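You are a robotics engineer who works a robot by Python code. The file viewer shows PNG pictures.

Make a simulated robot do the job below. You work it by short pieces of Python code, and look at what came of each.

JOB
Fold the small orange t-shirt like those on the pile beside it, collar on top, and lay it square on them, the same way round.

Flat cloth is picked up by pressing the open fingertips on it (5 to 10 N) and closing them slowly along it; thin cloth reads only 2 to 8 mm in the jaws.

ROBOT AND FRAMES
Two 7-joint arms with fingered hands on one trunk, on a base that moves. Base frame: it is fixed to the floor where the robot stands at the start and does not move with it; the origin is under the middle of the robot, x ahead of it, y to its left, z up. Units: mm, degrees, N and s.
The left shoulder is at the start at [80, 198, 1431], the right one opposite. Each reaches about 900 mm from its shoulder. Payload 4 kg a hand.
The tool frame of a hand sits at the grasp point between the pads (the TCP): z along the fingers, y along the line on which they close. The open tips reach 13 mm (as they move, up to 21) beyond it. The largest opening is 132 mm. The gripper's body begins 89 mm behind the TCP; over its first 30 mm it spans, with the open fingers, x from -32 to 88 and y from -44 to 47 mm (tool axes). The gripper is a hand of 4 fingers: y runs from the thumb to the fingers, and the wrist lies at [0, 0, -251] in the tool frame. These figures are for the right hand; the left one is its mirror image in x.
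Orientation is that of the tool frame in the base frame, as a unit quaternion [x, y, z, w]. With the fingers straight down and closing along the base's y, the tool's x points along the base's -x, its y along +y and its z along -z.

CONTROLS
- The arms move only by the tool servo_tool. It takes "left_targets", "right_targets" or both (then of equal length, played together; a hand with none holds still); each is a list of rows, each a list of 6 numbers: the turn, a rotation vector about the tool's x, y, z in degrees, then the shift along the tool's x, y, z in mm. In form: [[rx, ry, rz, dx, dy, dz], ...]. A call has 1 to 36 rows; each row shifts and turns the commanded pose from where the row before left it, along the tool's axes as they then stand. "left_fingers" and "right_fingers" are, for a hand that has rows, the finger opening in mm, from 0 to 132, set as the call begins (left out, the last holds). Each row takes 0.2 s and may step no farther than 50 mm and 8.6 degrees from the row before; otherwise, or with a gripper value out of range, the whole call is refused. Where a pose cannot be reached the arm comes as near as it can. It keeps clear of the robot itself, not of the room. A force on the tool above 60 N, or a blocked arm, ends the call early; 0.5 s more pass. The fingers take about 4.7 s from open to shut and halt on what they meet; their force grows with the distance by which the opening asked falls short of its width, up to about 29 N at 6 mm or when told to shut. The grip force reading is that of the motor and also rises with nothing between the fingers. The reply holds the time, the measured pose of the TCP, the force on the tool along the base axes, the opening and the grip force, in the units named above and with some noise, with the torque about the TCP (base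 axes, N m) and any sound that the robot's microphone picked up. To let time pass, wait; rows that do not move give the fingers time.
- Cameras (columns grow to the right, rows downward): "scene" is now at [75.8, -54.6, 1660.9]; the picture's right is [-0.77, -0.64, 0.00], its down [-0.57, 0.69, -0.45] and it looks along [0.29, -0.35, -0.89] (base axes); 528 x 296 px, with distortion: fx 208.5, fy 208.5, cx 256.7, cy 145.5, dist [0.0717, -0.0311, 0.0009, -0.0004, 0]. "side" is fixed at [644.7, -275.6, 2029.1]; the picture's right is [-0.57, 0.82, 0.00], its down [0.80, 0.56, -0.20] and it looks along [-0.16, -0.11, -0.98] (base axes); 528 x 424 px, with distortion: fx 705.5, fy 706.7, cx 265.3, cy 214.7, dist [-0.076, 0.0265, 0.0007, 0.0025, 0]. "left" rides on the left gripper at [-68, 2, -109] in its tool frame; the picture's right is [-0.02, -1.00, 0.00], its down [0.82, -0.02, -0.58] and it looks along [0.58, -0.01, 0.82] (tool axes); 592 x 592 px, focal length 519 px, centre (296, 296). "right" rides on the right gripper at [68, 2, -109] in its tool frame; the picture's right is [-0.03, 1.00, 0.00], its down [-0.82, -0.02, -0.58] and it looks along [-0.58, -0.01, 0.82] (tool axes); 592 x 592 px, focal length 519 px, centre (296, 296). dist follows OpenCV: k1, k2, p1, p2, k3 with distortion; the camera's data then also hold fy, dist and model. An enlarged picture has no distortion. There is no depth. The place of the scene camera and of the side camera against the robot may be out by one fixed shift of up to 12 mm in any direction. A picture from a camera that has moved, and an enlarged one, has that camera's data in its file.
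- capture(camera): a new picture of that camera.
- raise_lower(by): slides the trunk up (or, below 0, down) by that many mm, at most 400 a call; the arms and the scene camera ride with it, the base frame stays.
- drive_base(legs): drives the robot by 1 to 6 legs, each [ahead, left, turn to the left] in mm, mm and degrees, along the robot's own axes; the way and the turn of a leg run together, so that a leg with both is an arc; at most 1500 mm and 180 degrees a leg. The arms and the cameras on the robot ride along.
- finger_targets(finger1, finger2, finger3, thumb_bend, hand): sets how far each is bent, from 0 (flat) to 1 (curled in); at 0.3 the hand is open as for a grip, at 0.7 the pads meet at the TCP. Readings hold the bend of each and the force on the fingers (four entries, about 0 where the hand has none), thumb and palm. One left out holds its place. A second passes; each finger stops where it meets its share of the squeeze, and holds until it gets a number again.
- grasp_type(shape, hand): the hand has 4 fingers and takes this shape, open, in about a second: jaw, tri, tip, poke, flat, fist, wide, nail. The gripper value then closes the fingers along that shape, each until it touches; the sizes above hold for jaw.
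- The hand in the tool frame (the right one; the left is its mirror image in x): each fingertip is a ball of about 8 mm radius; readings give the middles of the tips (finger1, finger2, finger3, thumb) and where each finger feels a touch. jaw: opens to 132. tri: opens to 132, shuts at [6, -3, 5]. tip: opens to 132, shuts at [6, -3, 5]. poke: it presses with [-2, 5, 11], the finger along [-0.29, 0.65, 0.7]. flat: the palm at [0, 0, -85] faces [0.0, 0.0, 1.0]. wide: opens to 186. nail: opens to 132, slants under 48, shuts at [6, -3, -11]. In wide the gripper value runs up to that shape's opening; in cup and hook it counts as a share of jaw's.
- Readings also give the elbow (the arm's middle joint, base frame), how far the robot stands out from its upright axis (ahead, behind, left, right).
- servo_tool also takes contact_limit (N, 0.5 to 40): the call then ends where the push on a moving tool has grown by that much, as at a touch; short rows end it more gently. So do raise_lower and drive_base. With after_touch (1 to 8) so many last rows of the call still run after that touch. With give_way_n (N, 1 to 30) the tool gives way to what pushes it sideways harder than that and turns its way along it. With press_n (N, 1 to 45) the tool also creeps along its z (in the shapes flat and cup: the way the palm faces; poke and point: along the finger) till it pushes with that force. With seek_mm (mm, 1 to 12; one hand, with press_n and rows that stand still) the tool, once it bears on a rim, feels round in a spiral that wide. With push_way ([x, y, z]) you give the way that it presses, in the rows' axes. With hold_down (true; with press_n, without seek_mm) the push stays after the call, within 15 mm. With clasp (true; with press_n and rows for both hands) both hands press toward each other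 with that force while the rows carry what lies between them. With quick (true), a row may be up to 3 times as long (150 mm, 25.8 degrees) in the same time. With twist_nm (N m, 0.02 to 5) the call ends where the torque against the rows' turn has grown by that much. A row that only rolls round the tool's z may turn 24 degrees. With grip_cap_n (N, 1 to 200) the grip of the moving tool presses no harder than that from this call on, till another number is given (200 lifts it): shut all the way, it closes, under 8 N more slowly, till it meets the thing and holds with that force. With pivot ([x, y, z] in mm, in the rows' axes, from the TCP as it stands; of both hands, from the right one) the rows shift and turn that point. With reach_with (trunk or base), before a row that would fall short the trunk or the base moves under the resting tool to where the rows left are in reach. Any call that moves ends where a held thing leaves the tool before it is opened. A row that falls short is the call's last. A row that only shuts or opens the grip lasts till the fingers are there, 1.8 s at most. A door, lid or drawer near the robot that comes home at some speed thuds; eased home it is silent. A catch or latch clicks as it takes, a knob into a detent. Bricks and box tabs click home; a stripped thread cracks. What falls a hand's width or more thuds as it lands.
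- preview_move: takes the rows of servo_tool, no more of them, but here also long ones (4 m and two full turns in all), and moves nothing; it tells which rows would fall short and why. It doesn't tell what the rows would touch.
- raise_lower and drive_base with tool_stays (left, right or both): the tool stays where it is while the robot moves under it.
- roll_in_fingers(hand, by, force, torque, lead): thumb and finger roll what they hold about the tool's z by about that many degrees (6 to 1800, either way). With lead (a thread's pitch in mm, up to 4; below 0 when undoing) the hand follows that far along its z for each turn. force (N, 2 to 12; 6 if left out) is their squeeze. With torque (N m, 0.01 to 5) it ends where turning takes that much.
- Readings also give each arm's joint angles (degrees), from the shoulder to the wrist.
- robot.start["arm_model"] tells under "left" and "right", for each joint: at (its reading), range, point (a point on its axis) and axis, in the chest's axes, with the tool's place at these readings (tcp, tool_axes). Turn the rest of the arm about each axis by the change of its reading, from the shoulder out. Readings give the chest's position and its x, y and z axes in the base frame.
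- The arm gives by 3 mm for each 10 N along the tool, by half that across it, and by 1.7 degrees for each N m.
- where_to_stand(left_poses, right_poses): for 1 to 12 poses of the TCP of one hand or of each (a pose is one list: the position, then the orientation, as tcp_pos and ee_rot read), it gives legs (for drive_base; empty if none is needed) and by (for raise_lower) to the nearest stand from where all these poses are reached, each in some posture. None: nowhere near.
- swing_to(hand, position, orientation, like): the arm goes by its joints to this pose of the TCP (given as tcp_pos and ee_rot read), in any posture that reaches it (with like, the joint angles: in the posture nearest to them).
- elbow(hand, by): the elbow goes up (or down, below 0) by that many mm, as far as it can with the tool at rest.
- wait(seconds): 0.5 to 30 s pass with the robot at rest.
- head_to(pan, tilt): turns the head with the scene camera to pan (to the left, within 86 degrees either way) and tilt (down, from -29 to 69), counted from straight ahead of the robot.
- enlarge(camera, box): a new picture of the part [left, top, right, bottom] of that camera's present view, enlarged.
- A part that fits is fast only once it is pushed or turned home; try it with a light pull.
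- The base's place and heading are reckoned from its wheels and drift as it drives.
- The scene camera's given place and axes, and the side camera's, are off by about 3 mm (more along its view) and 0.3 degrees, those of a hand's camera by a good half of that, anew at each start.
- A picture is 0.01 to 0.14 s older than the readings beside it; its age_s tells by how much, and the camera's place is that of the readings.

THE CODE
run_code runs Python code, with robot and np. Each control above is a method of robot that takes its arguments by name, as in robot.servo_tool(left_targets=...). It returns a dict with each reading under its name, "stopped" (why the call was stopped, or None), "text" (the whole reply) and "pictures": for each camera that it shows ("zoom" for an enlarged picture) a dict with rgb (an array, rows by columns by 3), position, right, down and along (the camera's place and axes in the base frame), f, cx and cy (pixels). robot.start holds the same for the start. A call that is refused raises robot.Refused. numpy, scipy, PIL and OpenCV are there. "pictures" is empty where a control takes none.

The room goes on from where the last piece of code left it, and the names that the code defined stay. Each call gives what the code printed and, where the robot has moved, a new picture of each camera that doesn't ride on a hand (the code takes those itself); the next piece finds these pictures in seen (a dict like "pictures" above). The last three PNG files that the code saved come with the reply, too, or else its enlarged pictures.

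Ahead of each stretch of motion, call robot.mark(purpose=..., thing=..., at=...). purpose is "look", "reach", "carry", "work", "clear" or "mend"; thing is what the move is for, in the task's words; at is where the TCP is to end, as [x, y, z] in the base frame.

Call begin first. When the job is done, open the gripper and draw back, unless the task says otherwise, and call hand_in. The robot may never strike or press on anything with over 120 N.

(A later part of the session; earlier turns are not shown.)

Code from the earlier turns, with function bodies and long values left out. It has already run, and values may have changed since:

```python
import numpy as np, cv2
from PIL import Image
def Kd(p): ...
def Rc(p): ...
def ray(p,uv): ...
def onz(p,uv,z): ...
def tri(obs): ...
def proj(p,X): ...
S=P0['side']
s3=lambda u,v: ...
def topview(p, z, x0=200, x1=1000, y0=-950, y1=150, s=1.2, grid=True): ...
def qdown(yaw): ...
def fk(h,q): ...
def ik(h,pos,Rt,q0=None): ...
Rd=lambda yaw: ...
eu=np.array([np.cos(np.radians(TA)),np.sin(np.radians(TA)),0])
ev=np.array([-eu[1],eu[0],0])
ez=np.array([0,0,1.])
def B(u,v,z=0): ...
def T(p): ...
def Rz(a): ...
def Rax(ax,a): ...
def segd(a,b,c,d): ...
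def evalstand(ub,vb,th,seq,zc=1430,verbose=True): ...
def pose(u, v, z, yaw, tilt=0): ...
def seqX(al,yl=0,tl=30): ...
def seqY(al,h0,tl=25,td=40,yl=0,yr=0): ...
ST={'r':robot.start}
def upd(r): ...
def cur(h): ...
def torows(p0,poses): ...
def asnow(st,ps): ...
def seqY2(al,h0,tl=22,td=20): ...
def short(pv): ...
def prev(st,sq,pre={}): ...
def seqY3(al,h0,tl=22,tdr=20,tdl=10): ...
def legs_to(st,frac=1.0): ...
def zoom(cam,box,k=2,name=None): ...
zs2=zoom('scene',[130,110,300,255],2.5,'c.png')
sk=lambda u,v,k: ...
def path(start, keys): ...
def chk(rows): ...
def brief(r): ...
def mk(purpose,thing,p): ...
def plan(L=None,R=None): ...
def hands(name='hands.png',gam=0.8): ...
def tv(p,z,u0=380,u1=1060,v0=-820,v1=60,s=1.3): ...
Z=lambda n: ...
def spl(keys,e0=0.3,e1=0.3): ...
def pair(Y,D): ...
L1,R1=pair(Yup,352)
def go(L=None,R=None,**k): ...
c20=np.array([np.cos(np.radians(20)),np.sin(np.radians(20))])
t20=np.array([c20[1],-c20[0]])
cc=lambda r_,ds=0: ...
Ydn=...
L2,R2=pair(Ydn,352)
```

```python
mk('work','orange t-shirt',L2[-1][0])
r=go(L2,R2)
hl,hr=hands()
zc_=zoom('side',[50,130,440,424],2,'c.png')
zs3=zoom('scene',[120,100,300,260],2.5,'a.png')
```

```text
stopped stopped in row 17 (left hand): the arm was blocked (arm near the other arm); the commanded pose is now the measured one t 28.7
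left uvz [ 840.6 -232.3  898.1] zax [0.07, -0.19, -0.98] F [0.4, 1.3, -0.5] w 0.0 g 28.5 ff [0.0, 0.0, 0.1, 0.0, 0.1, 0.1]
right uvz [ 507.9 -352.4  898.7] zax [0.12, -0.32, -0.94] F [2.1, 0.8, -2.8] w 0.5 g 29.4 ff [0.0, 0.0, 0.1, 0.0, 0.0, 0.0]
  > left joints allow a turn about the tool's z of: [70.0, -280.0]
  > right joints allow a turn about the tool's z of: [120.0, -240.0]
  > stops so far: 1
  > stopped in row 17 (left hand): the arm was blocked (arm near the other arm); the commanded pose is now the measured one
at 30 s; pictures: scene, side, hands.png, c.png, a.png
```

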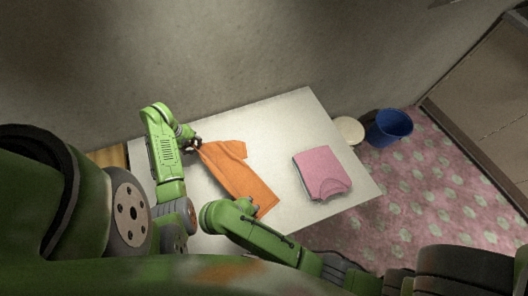

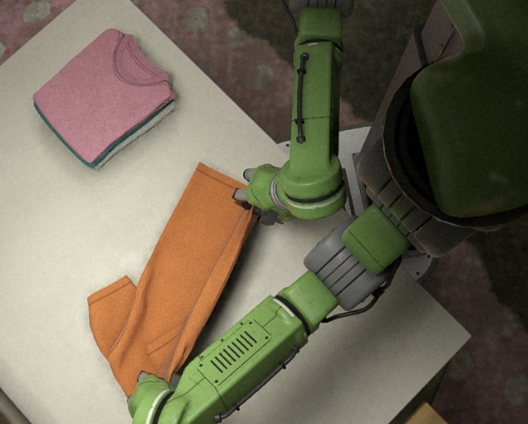

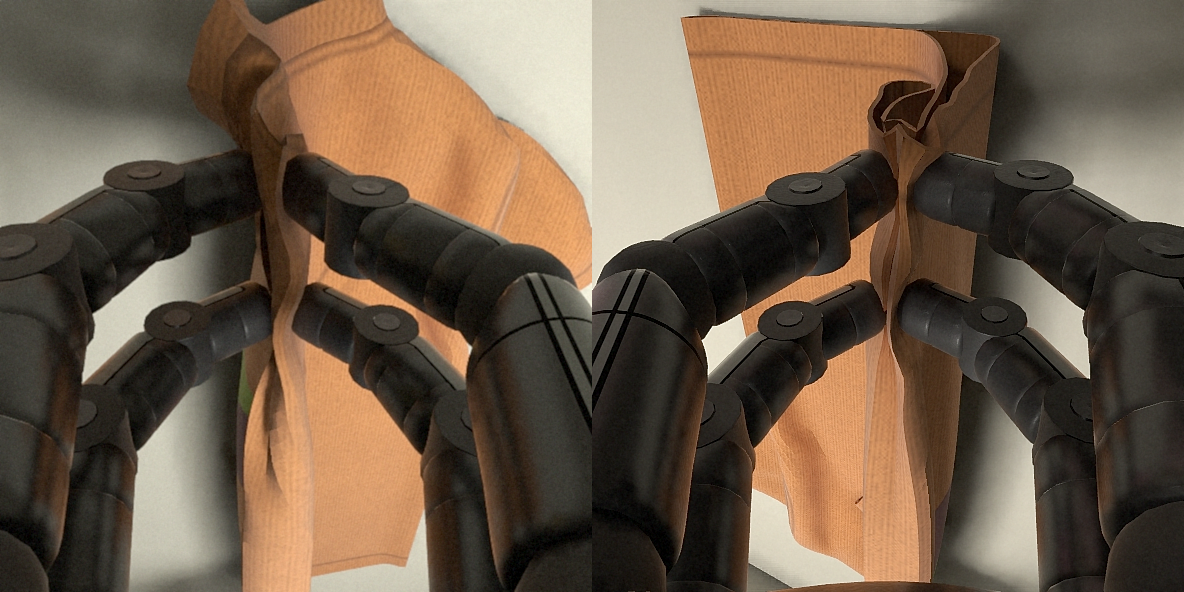

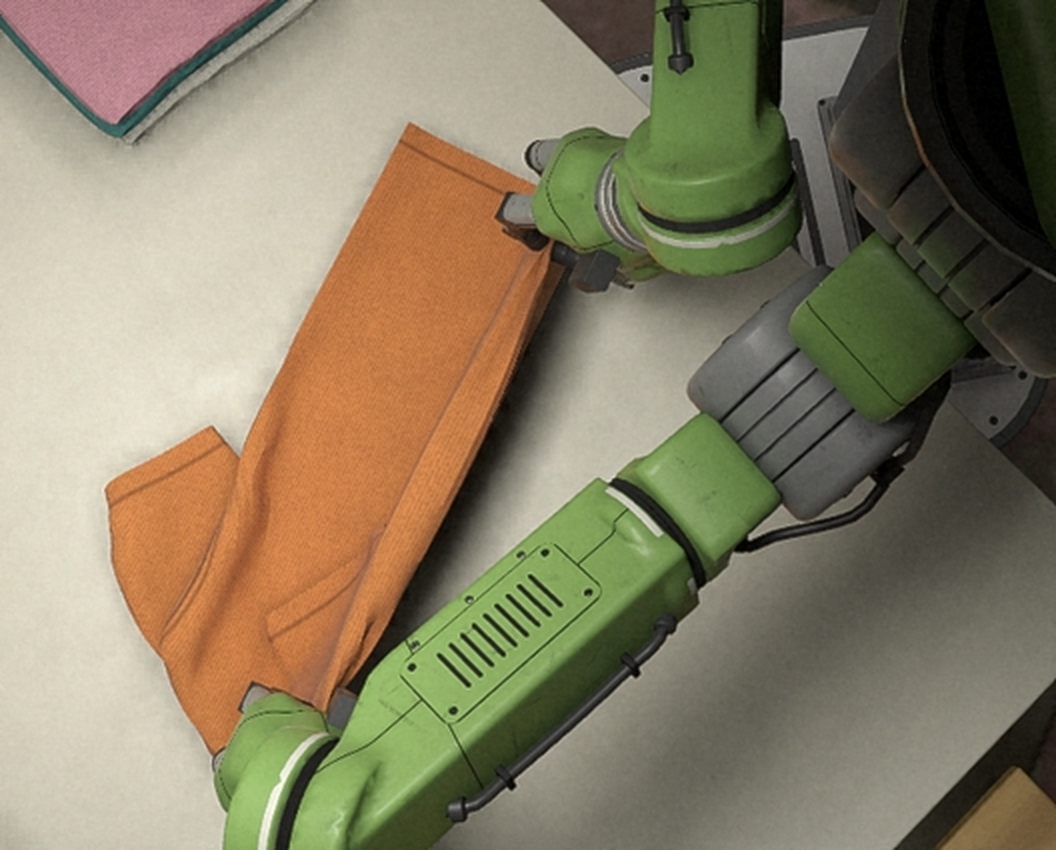

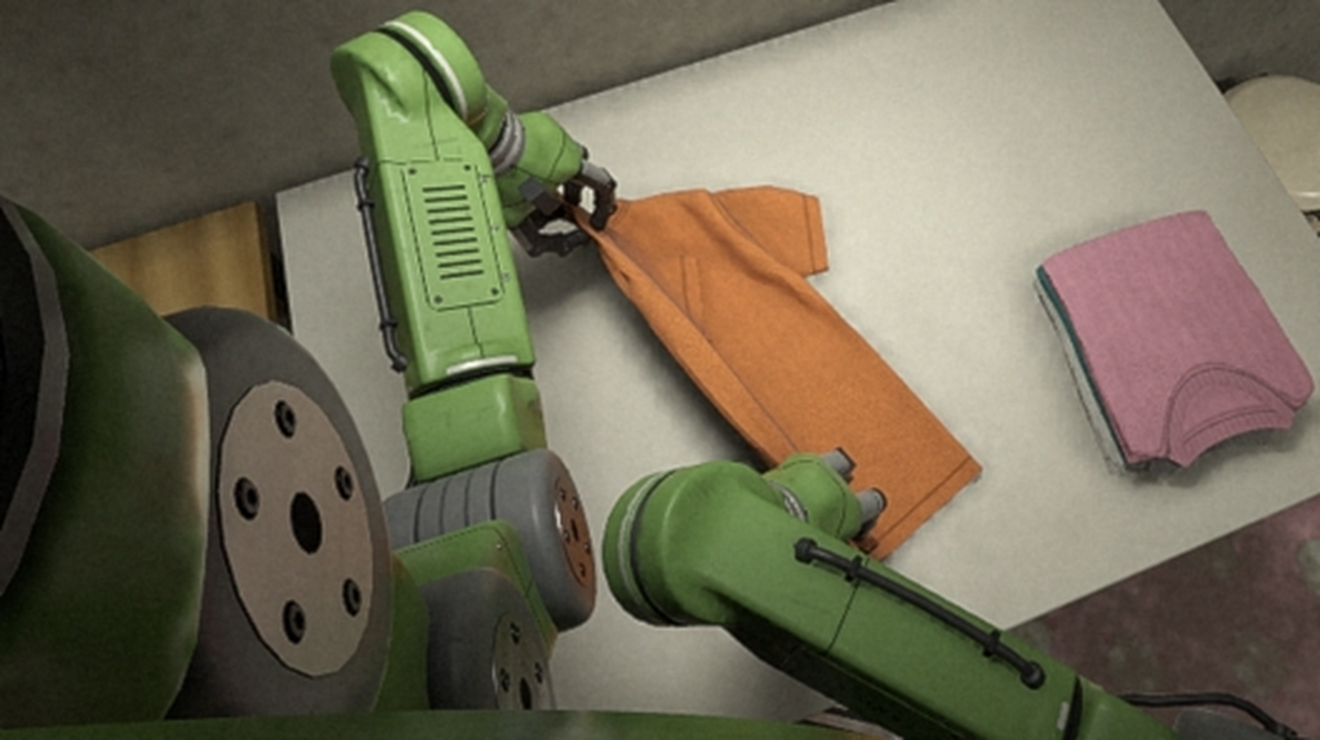

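```python
def chestT():
    r=ST['r'];return np.array(r['chest position']),np.array(r['chest axes']).T
def gaps(L,R,step=1,dz=0,frame=None,q0=None):
    pb,Rb=chestT() if frame is None else frame
    pb=pb+np.array([0,0,dz]);q={h:ST['r'][h+'_joint angles'] for h in ['left','right']} if q0 is None else dict(q0)
    out=[]
    for pl,pr in list(zip(L,R))[::-1][::step][::-1]:
        ch={};es=[]
        for h,(p,Rt) in [('left',pl),('right',pr)]:
            qq,e=ik(h,Rb.T@(p-pb),Rb.T@Rt,q[h]);q[h]=qq;es.append(round(e))
            tcp,_,pts=fk(h,qq);ch[h]=[pts[1],pts[2],pts[3],pts[5],tcp]
        d=min((segd(ch['left'][i],ch['left'][i+1],ch['right'][j],ch['right'][j+1]),i,j) for i in range(4) for j in range(4))
        out.append((round(d[0]),d[1],d[2],*es))
    return out
print('now',gaps([cur('left')],[cur('right')]))
print('old',gaps(L2[13:],R2[13:]))
pl,pr_=T(cur('left')[0]),T(cur('right')[0]);m=(pl+pr_)/2;print(m,(m[:2]-np.array([440,-290]))@t20,(m[:2]-np.array([440,-290]))@c20)
for tr in [0,-5]:
    Y=spl([(0,m[0],m[1],898,20,11.5,20),(4,*cc(45,12),850,20,10.5,6),(8,*cc(-5,16),802,20,10,tr)])
    L3,R3=pair(Y,352);print(tr,gaps(L3,R3))
```

```text
now [(112, 1, 2, 0, 0)]
old [(129, 1, 3, 0, 0), (116, 1, 3, 0, 0), (106, 1, 2, 0, 0), (97, 1, 2, 0, 0), (90, 1, 2, 0, 0), (88, 1, 2, 0, 0), (89, 1, 2, 0, 0), (91, 1, 3, 0, 0), (93, 1, 3, 0, 0)]
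[ 674.3 -292.3  898.4] 82.32444132689943 219.32258190900347
0 [(117, 1, 2, 0, 0), (125, 1, 3, 0, 0), (132, 1, 2, 0, 0), (135, 1, 2, 0, 0), (134, 1, 2, 0, 0), (132, 1, 2, 0, 0), (131, 1, 2, 0, 0), (130, 1, 2, 0, 0)]
-5 [(116, 1, 2, 0, 0), (122, 1, 2, 0, 0), (130, 1, 2, 0, 0), (135, 1, 2, 0, 0), (139, 1, 2, 0, 0), (143, 1, 2, 0, 0), (146, 1, 3, 0, 0), (148, 1, 2, 0, 0)]
at 30 s; pictures: none, as the robot has not moved
```

```python
Y=spl([(0,m[0],m[1],898,20,11.5,20),(4,*cc(45,12),852,20,10.5,5),(8,*cc(-8,16),803,20,10,-2)],e0=0.8)
L3,R3=pair(Y,352)
mk('work','orange t-shirt',L3[-1][0])
r=go(L3,R3)
hl,hr=hands()
zc_=zoom('side',[50,130,440,424],2,'c.png')
zs3=zoom('scene',[120,100,300,260],2.5,'a.png')
```

```text
stopped None t 32.4
left uvz [ 816.2 -144.3  802.9] zax [0.06, -0.17, -0.98] F [-0.6, -1.7, 0.8] w 0.0 g 28.8 ff [0.0, 0.0, 0.0, 0.0, 0.0, 0.1]
right uvz [ 485.3 -264.5  802.6] zax [-0.01, 0.03, -1.0] F [2.3, 1.7, 1.8] w 0.5 g 28.8 ff [0.0, 0.0, 0.0, 0.0, 0.1, 0.1]
  > left joints allow a turn about the tool's z of: [60.0, -280.0]
  > right joints allow a turn about the tool's z of: [90.0, -250.0]
  > stops so far: 1
at 32 s; pictures: scene, side, hands.png, c.png, a.png
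```

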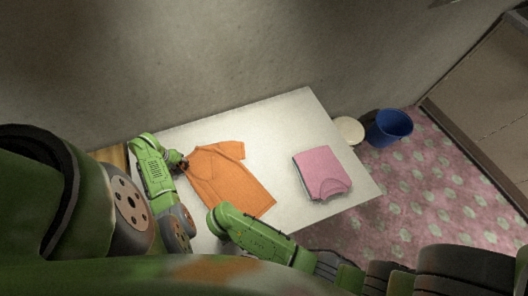

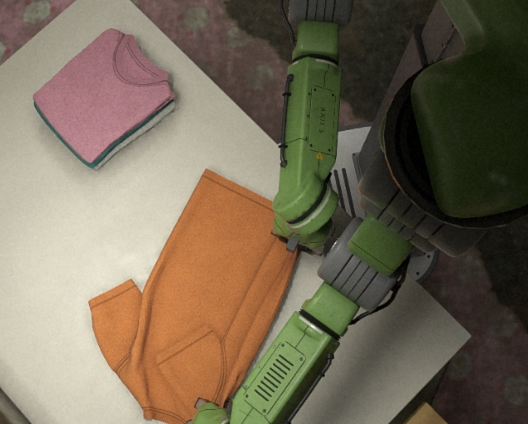

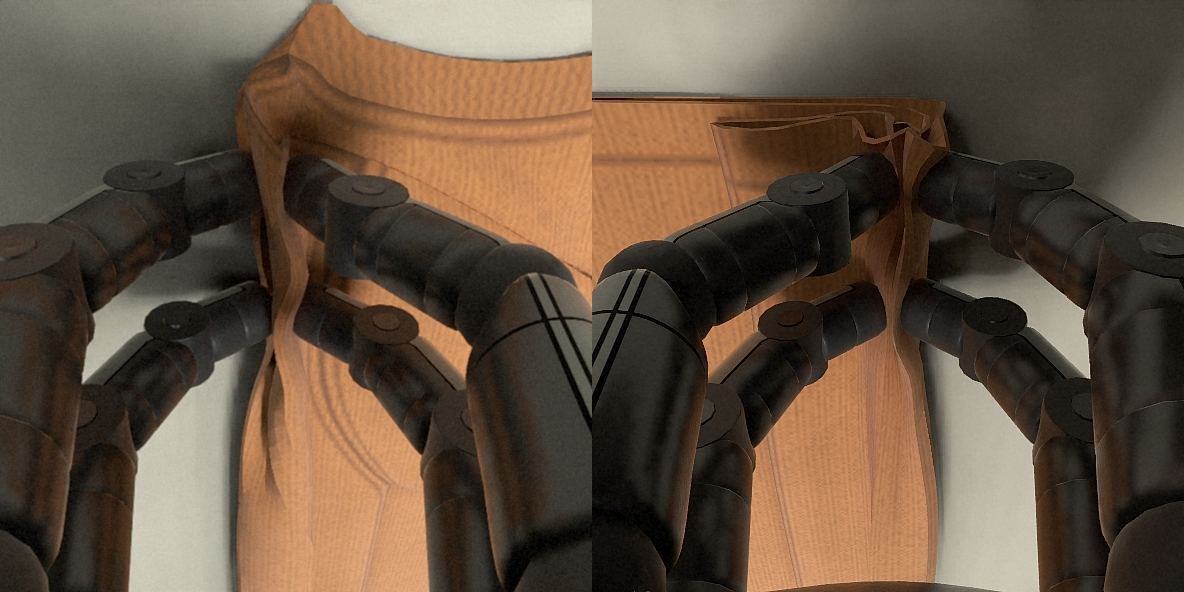

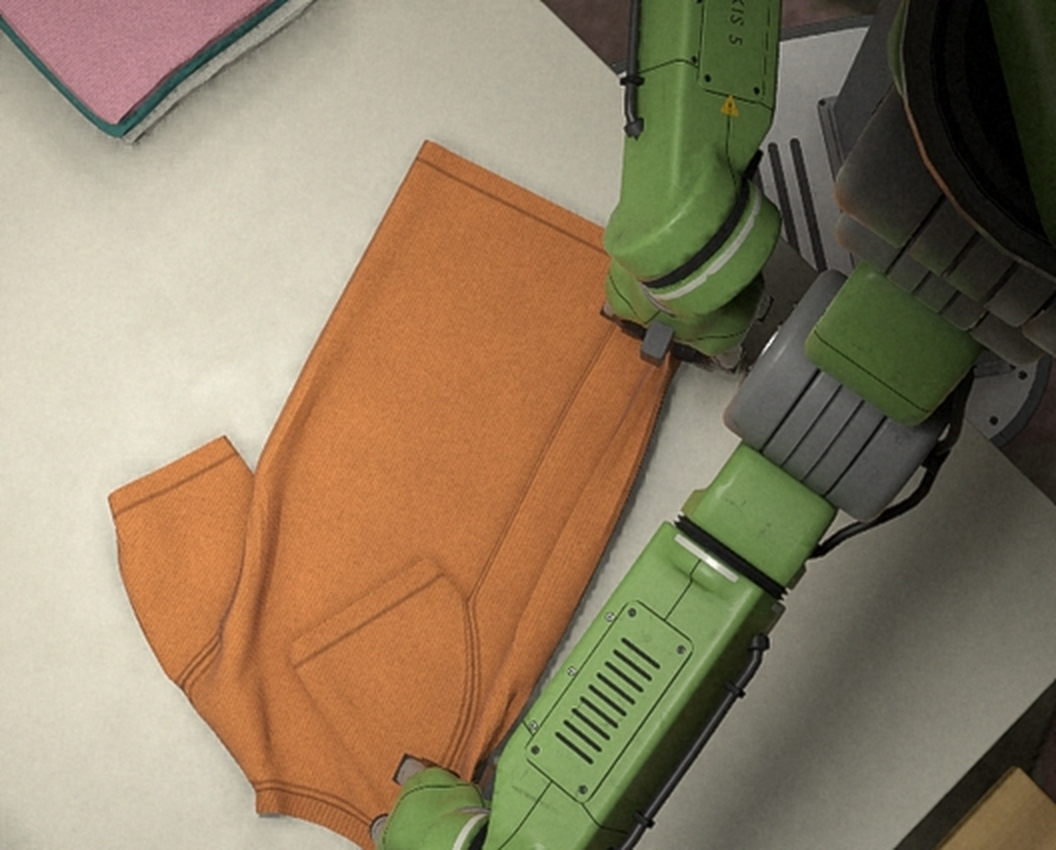

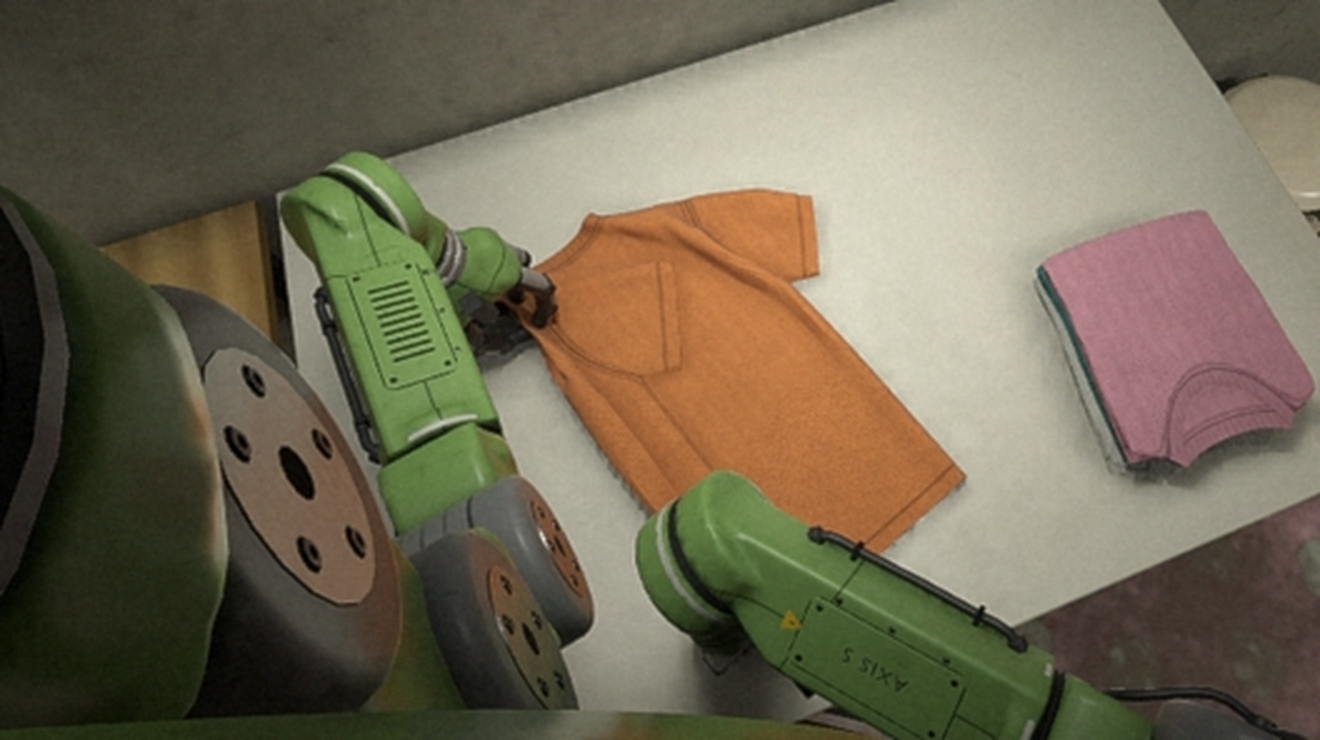

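```python
O=np.array([440.,-290.])
def SR(p): q=T(p)[:2]-O; return np.array([q@c20,q@t20,p[2]])
def W(s,r_,z): q=O+s*c20+r_*t20; return B(q[0],q[1],z)
def sv(p,z,s0=-30,s1=500,r0=-80,r1=380,k=1.6,step=50):
    Wd=int((r1-r0)*k);H=int((s1-s0)*k)
    jj,ii=np.meshgrid(np.arange(Wd),np.arange(H))
    q=O+(s1-ii/k).reshape(-1,1)*c20+(r0+jj/k).reshape(-1,1)*t20
    X=q[:,:1]*eu+q[:,1:]*ev+z*ez
    uv=proj(p,X).reshape(H,Wd,2).astype(np.float32)
    im=cv2.remap(p['rgb'],uv[...,0],uv[...,1],cv2.INTER_CUBIC)
    for x in range(int(np.ceil(s0/step)*step),int(s1)+1,step):
        i=int((s1-x)*k)
        for y in range(int(np.ceil(r0/step)*step),int(r1)+1,step):
            cv2.drawMarker(im,(int((y-r0)*k),i),(0,80,255),cv2.MARKER_CROSS,7,1)
        cv2.putText(im,str(x),(2,i+4),0,0.45,(0,0,160),1)
    for y in range(int(np.ceil(r0/step)*step),int(r1)+1,step):
        cv2.putText(im,str(y),(int((y-r0)*k)-12,12),0,0.45,(0,0,160),1)
    return im
# side camera offset against the hand cameras (hem corner and armpit, flat shirt)
for uv,ref in [((650,514),(507,-459.5)),((354,829),(765.5,-444.5))]:
    print(np.array(ref)-T(onz(S,s3(*uv),782))[:2])
print('scene',np.array((507,-459.5))-T(onz(zs2,sk(957,494,2.5),782))[:2])
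def fix(p,du,dv):
    p=dict(p);p['position']=np.array(p['position'])+B(du,dv);return p
SIDE=[-7.5,-7.5];SCN=[-9,0]
Image.fromarray(np.hstack([sv(fix(zc_,*SIDE),784),sv(fix(zs3,*SCN),784)])).save('a.png')
```

```text
[-8.2 -7.1]
[-8.3 -8.3]
scene [-9.9 -0.7]
at 32 s; pictures: a.png
```

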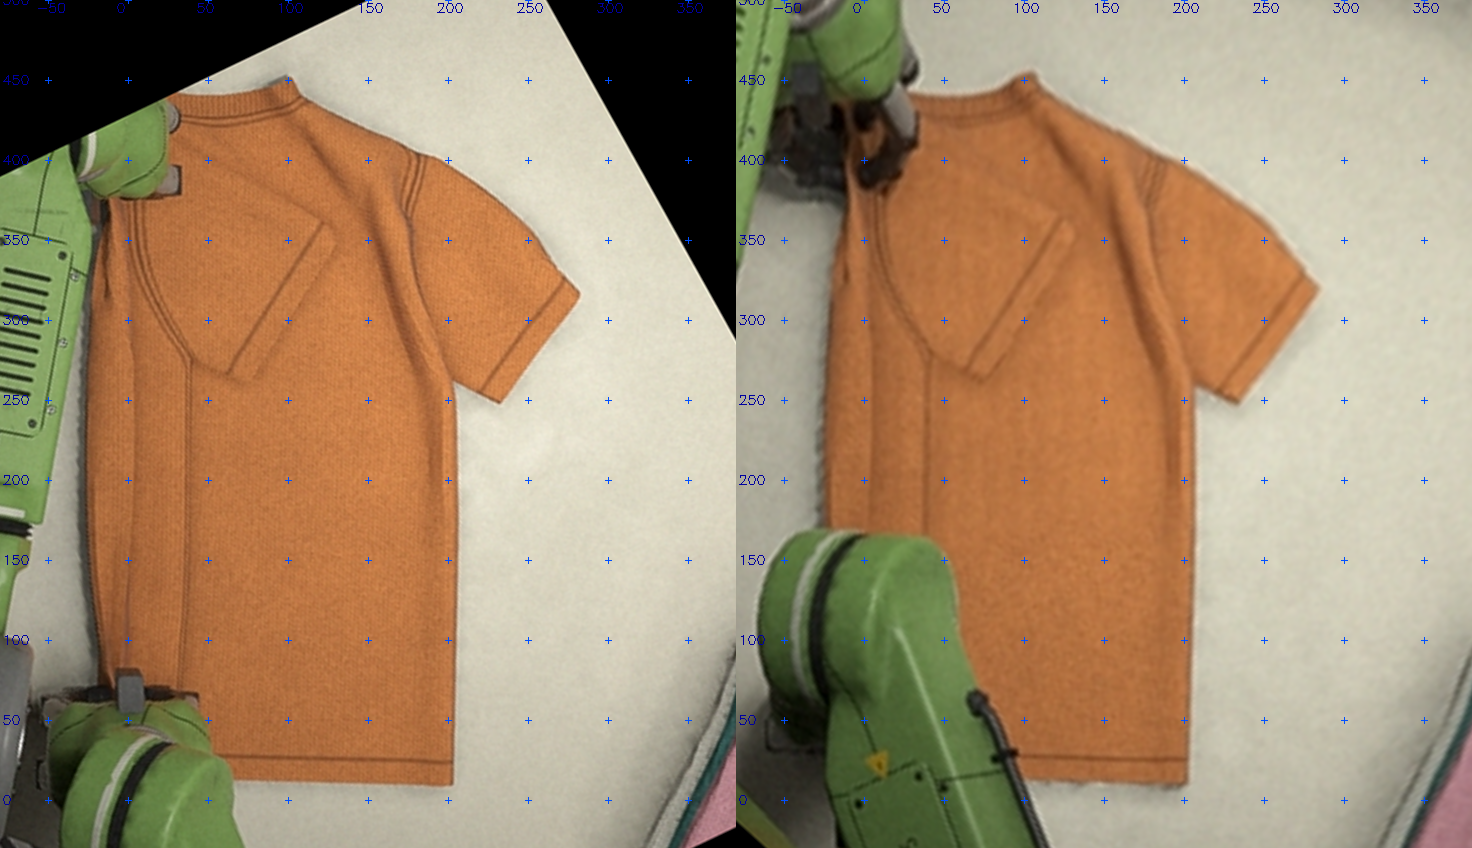

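```python
def P(s,r_,z,tilt=0,yaw=0): return W(s,r_,z),pose(0,0,0,20+yaw,-tilt)[1]
print(SR(cur('left')[0]),SR(cur('right')[0]))
sl,sr_=SR(cur('left')[0])[0],SR(cur('right')[0])[0]
L=path(cur('left'),[(8,*P(sl,-34,805,8)),(12,*P(sl-3,-34,855,4)),(20,*P(345,120,880,0))])
R=path(cur('right'),[(8,*P(sr_,-34,803,-3)),(12,*P(sr_,-30,853,-4)),(20,*P(45,130,880,0))])
print(gaps(L,R,2))
mk('clear','orange t-shirt',L[-1][0])
r=go(L,R,left_fingers=46,right_fingers=46)
hl,hr=hands()
zc_=zoom('side',[50,130,440,424],2,'c.png')
zs3=zoom('scene',[120,100,300,260],2.5)
Image.fromarray(np.hstack([sv(fix(zc_,*SIDE),784),sv(fix(zs3,*SCN),784)])).save('a.png')
```

```text
[403.3  -8.3 802.9] [ 51.3  -8.5 802.6]
[(131, 1, 2, 0, 0), (125, 1, 2, 0, 0), (121, 1, 3, 0, 0), (119, 1, 2, 0, 0), (113, 1, 2, 0, 0), (110, 1, 2, 0, 0), (125, 1, 2, 0, 0), (160, 2, 2, 0, 0), (188, 2, 2, 0, 0), (200, 2, 2, 0, 0)]
stopped None t 37.0
left uvz [ 805.8 -285.3  880.7] zax [-0.0, -0.0, -1.0] F [0.3, 1.0, -1.1] w 47.0 g 0.1 ff [0.1, 0.1, 0.0, 0.1, 0.1, 0.0]
right uvz [ 526.3 -398.4  878.8] zax [-0.0, 0.01, -1.0] F [0.7, 2.4, -0.6] w 45.2 g 0.1 ff [0.0, 0.0, 0.1, 0.1, 0.1, 0.0]
  > left joints allow a turn about the tool's z of: [80.0, -260.0]
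  > right joints allow a turn about the tool's z of: [130.0, -220.0]
  > stops so far: 1
at 37 s; pictures: scene, side, hands.png, c.png, a.png
```

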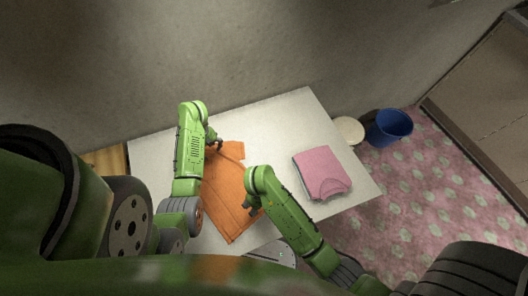

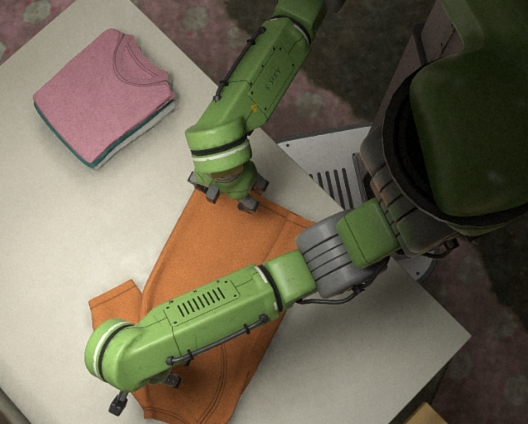

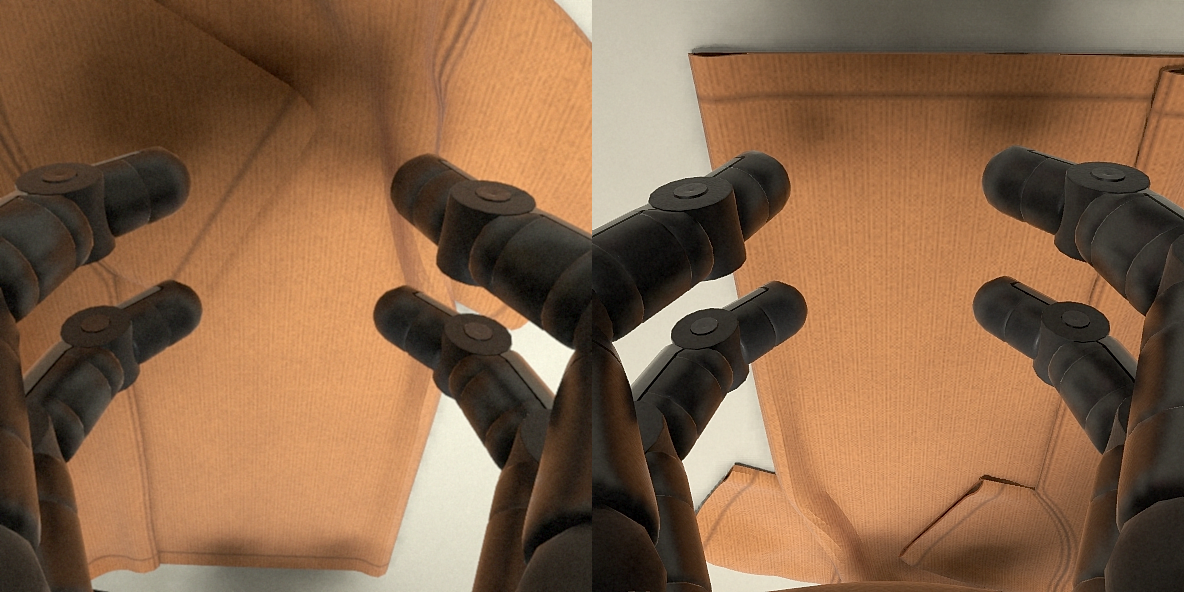

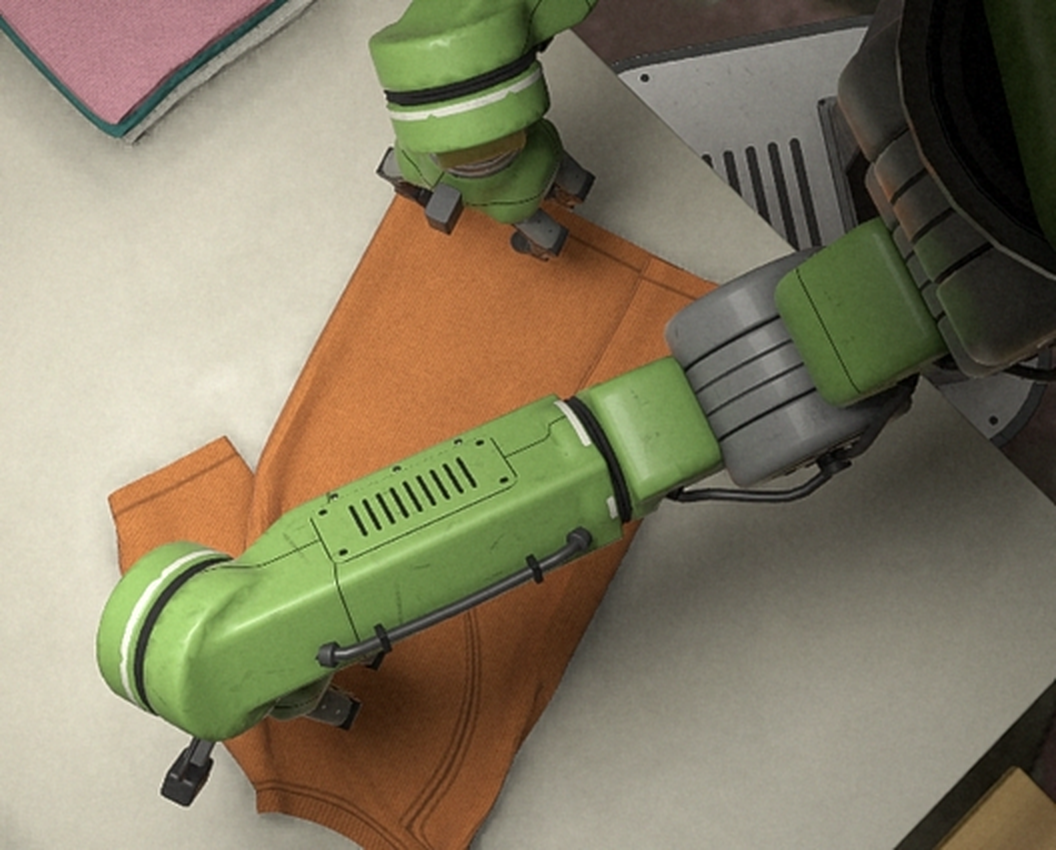

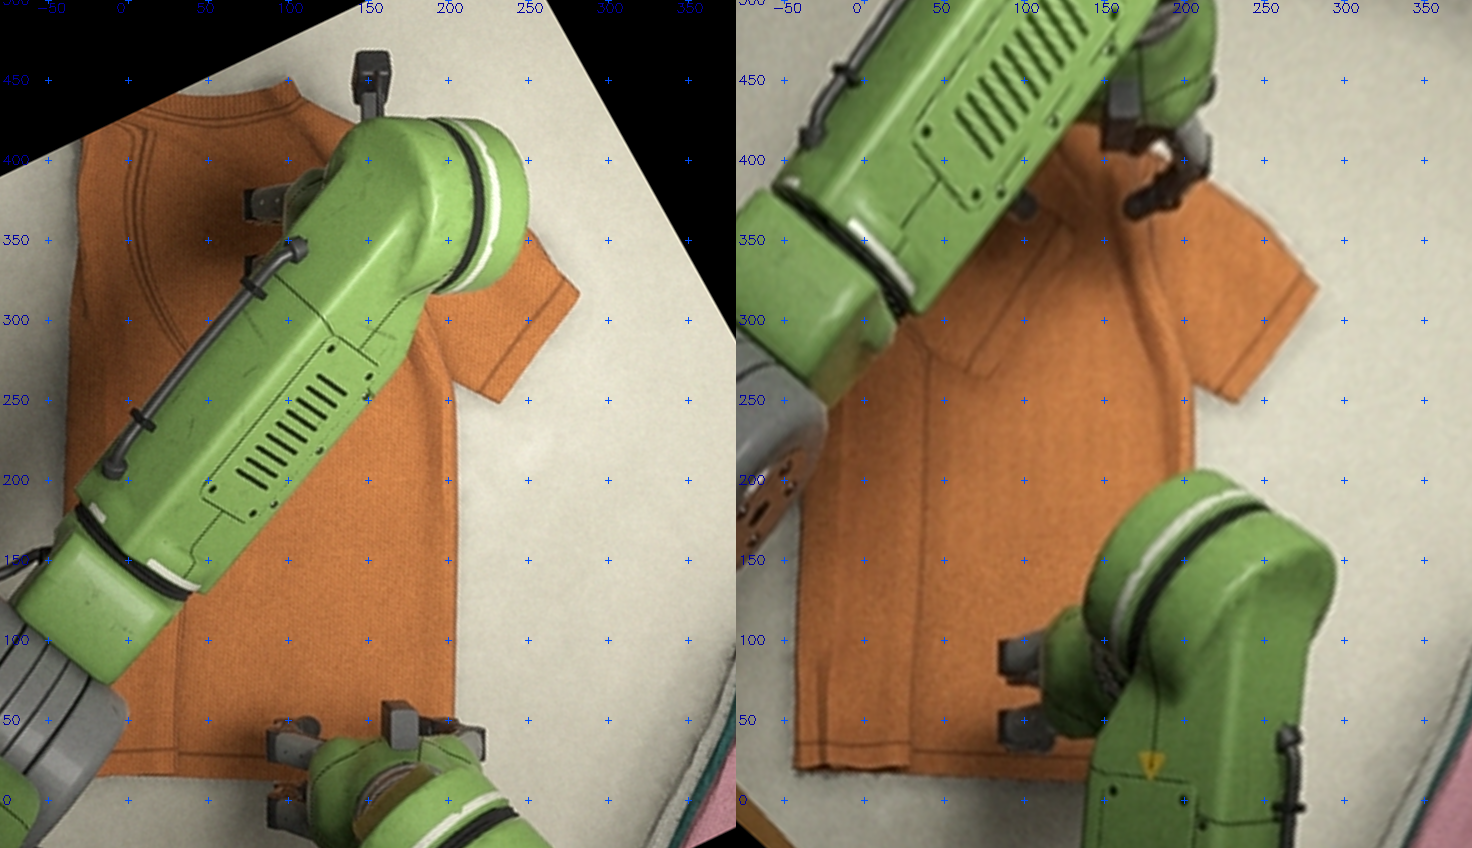

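```python
za=zoom('side',[75,265,165,345],2,'a.png')
zb=zoom('right',[90,440,290,592],2,'b.png')
zc2=zoom('scene',[205,130,260,170],2.5,'c.png')
```

```text
at 37 s; pictures: a.png, b.png, c.png
```

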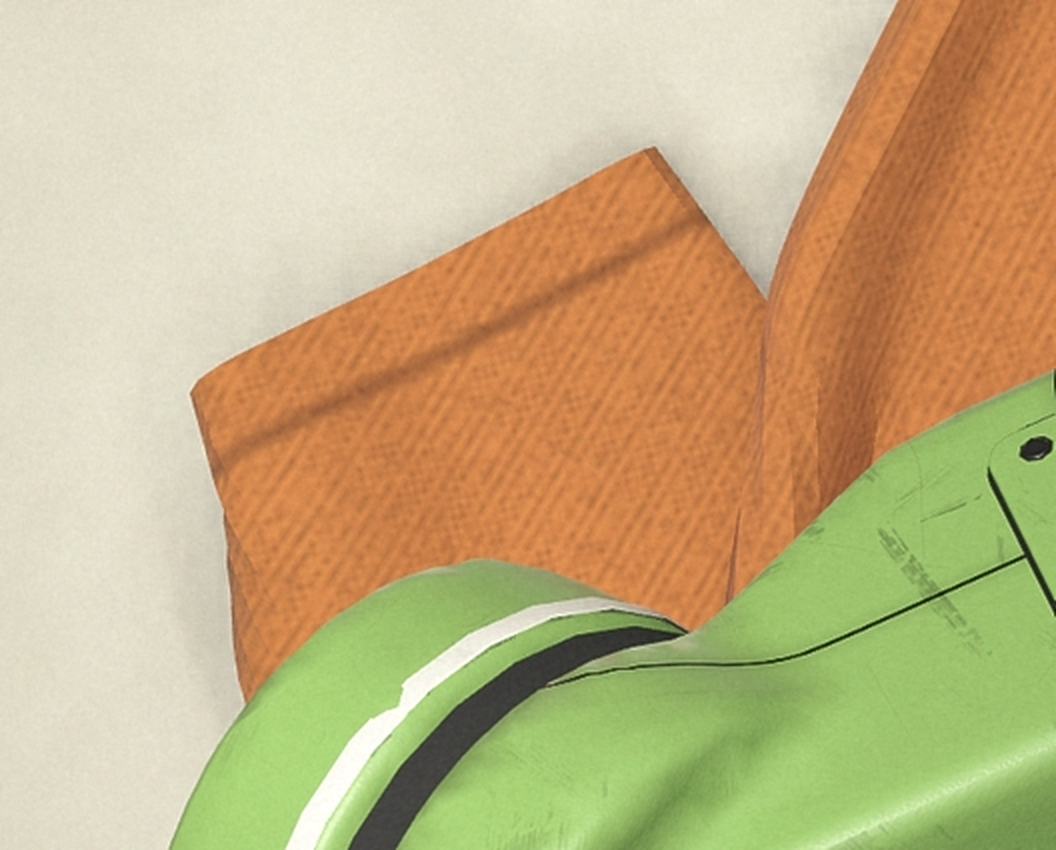

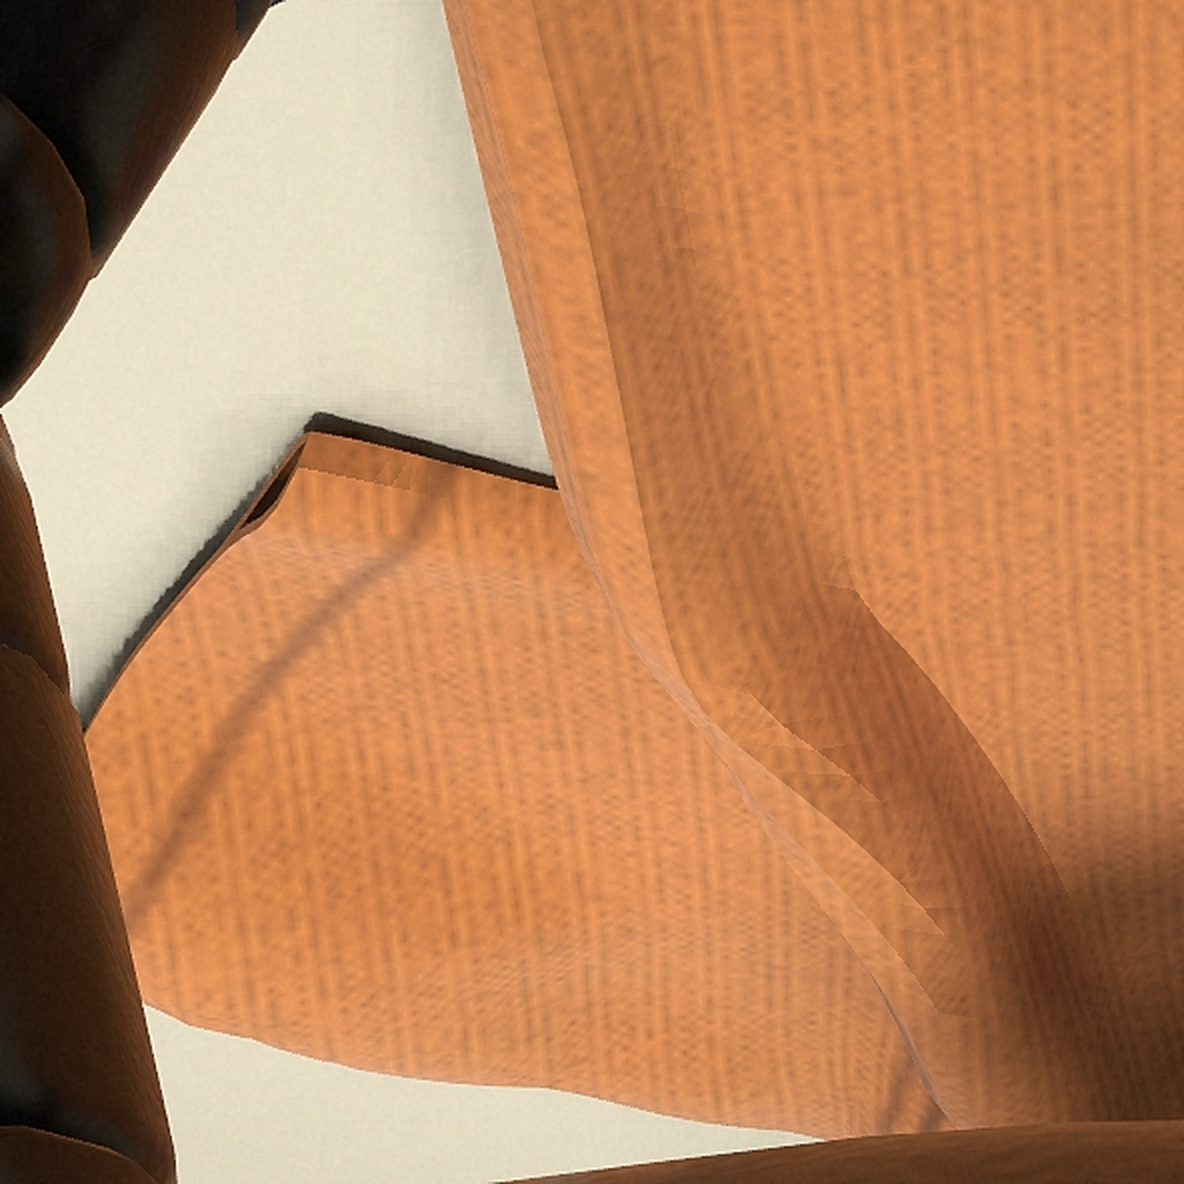

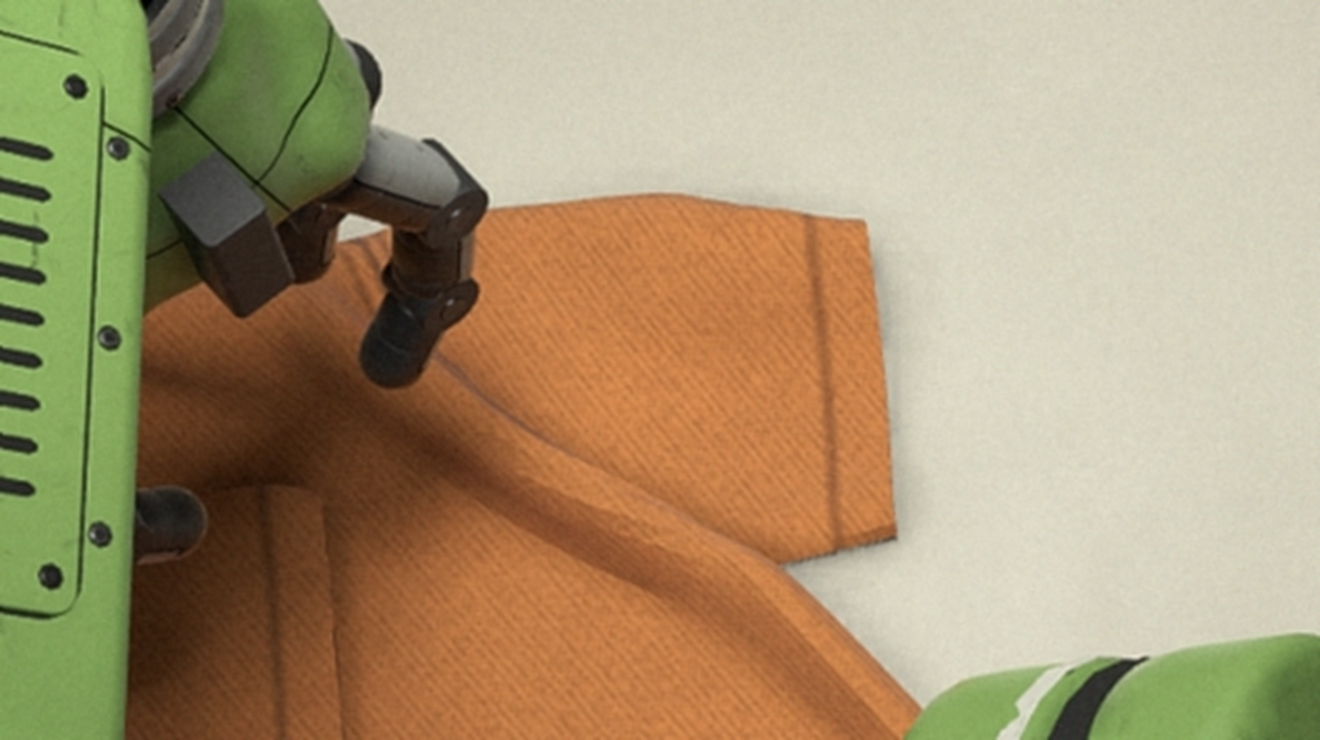

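```python
print('hem corner',SR(onz(hr,(693-592,53),782.5)),SR(onz(hl,(386,574),782.5)))
print('flap1 edge',SR(onz(hr,(1160-592,68),786)),SR(onz(hl,(157,566),786)),'nose',SR(onz(hl,(92,573),785)))
print('cuff low',SR(onz(zb,sk(308,433,2),783)),SR(onz(hl,(518,328),783)),SR(onz(fix(za,*SIDE),sk(651,148,2),783)),'cuff top',SR(onz(fix(za,*SIDE),sk(191,391,2),785)))
def fold2(l0,r0):
    L=path(l0,[(3,*P(304,215,832,3,-27)),(7,*P(314,150,862,8,-2)),(12,*P(324,74,810,10,30))])
    R=path(r0,[(3,*P(42,154,815,3)),(7,*P(42,141,832,8)),(12,*P(43,118,805,12))])
    return L,R
l0=P(302,231,796,0,-37);r0=P(42,161,796)
L,R=fold2(l0,r0)
print(gaps([l0]+L[::2]+[L[-1]],[r0]+R[::2]+[R[-1]]))
La=path(cur('left'),[(5,*P(310,215,845,0,-28)),(9,*P(302,231,798,0,-37))]);Ra=path(cur('right'),[(5,*P(42,168,840)),(9,*P(42,175,798))])
kw=plan(La+L,Ra+R)
```

```text
hem corner [ 10.1 200.5 782.5] [ -3.6 200.5 782.5]
flap1 edge [ 19.7  30.6 786. ] [ 10.7  21.7 786. ] nose [ -3.6 -31.2 785. ]
cuff low [245.7 232.8 783. ] [249.4 235.9 783. ] [248.2 231.4 783. ] cuff top [317.5 281.3 785. ]
[(182, 2, 2, 0, 0), (181, 2, 2, 0, 0), (179, 2, 2, 0, 0), (180, 2, 2, 0, 0), (181, 2, 2, 0, 0), (177, 2, 2, 0, 0), (170, 2, 2, 0, 0), (168, 2, 2, 0, 0)]
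{'left_targets': (np.float64(7.8), np.float64(27.3), 21), 'right_targets': (np.float64(1.3), np.float64(15.7), 21)} every row is in reach
at 37 s; pictures: scene, side
```

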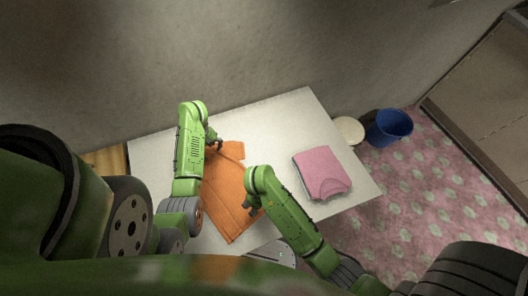

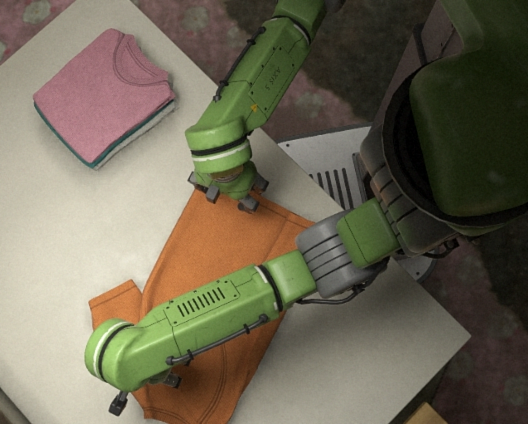

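```python
La=path(cur('left'),[(5,*P(310,215,845,0,-28)),(9,*P(301,231,798,0,-36))]);Ra=path(cur('right'),[(5,*P(41,167,840)),(9,*P(40,172,797.5))])
mk('reach','orange t-shirt',La[-1][0])
r=go(La,Ra,left_fingers=34,right_fingers=29)
mk('work','orange t-shirt',W(301,231,796))
r=upd(robot.servo_tool(left_targets=Z(2),right_targets=Z(2),press_n=7));brief(r)
print(SR(cur('left')[0]),SR(cur('right')[0]))
hl,hr=hands()
```

```text
stopped None t 39.2
left uvz [ 802.  -403.8  798.2] zax [0.01, -0.0, -1.0] F [0.2, -1.0, 1.4] w 34.6 g 0.0 ff [0.0, 0.0, 0.1, 0.0, 0.0, 0.0]
right uvz [ 536.2 -437.8  798.4] zax [0.0, 0.0, -1.0] F [0.4, 1.7, 0.5] w 28.2 g 0.0 ff [0.0, 0.1, 0.1, 0.0, 0.0, 0.0]
  > left joints allow a turn about the tool's z of: [70.0, -270.0]
  > right joints allow a turn about the tool's z of: [120.0, -220.0]
  > stops so far: 1
stopped None t 40.0
left uvz [ 801.7 -403.7  796. ] zax [0.01, -0.0, -1.0] F [0.1, 0.2, 2.4] w 34.6 g 0.1 ff [0.1, 0.0, 0.0, 0.0, 0.0, 0.0]
right uvz [ 537.1 -437.5  795.9] zax [0.0, 0.0, -1.0] F [-0.5, 0.8, 4.4] w 28.7 g 0.1 ff [0.0, 0.1, 0.0, 0.0, 0.0, 0.0]
  > left joints allow a turn about the tool's z of: [70.0, -270.0]
  > right joints allow a turn about the tool's z of: [120.0, -220.0]
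  > stops so far: 1
[301.  230.5 796. ] [ 40.8 171.8 795.9]
at 40 s; pictures: scene, side, hands.png
```

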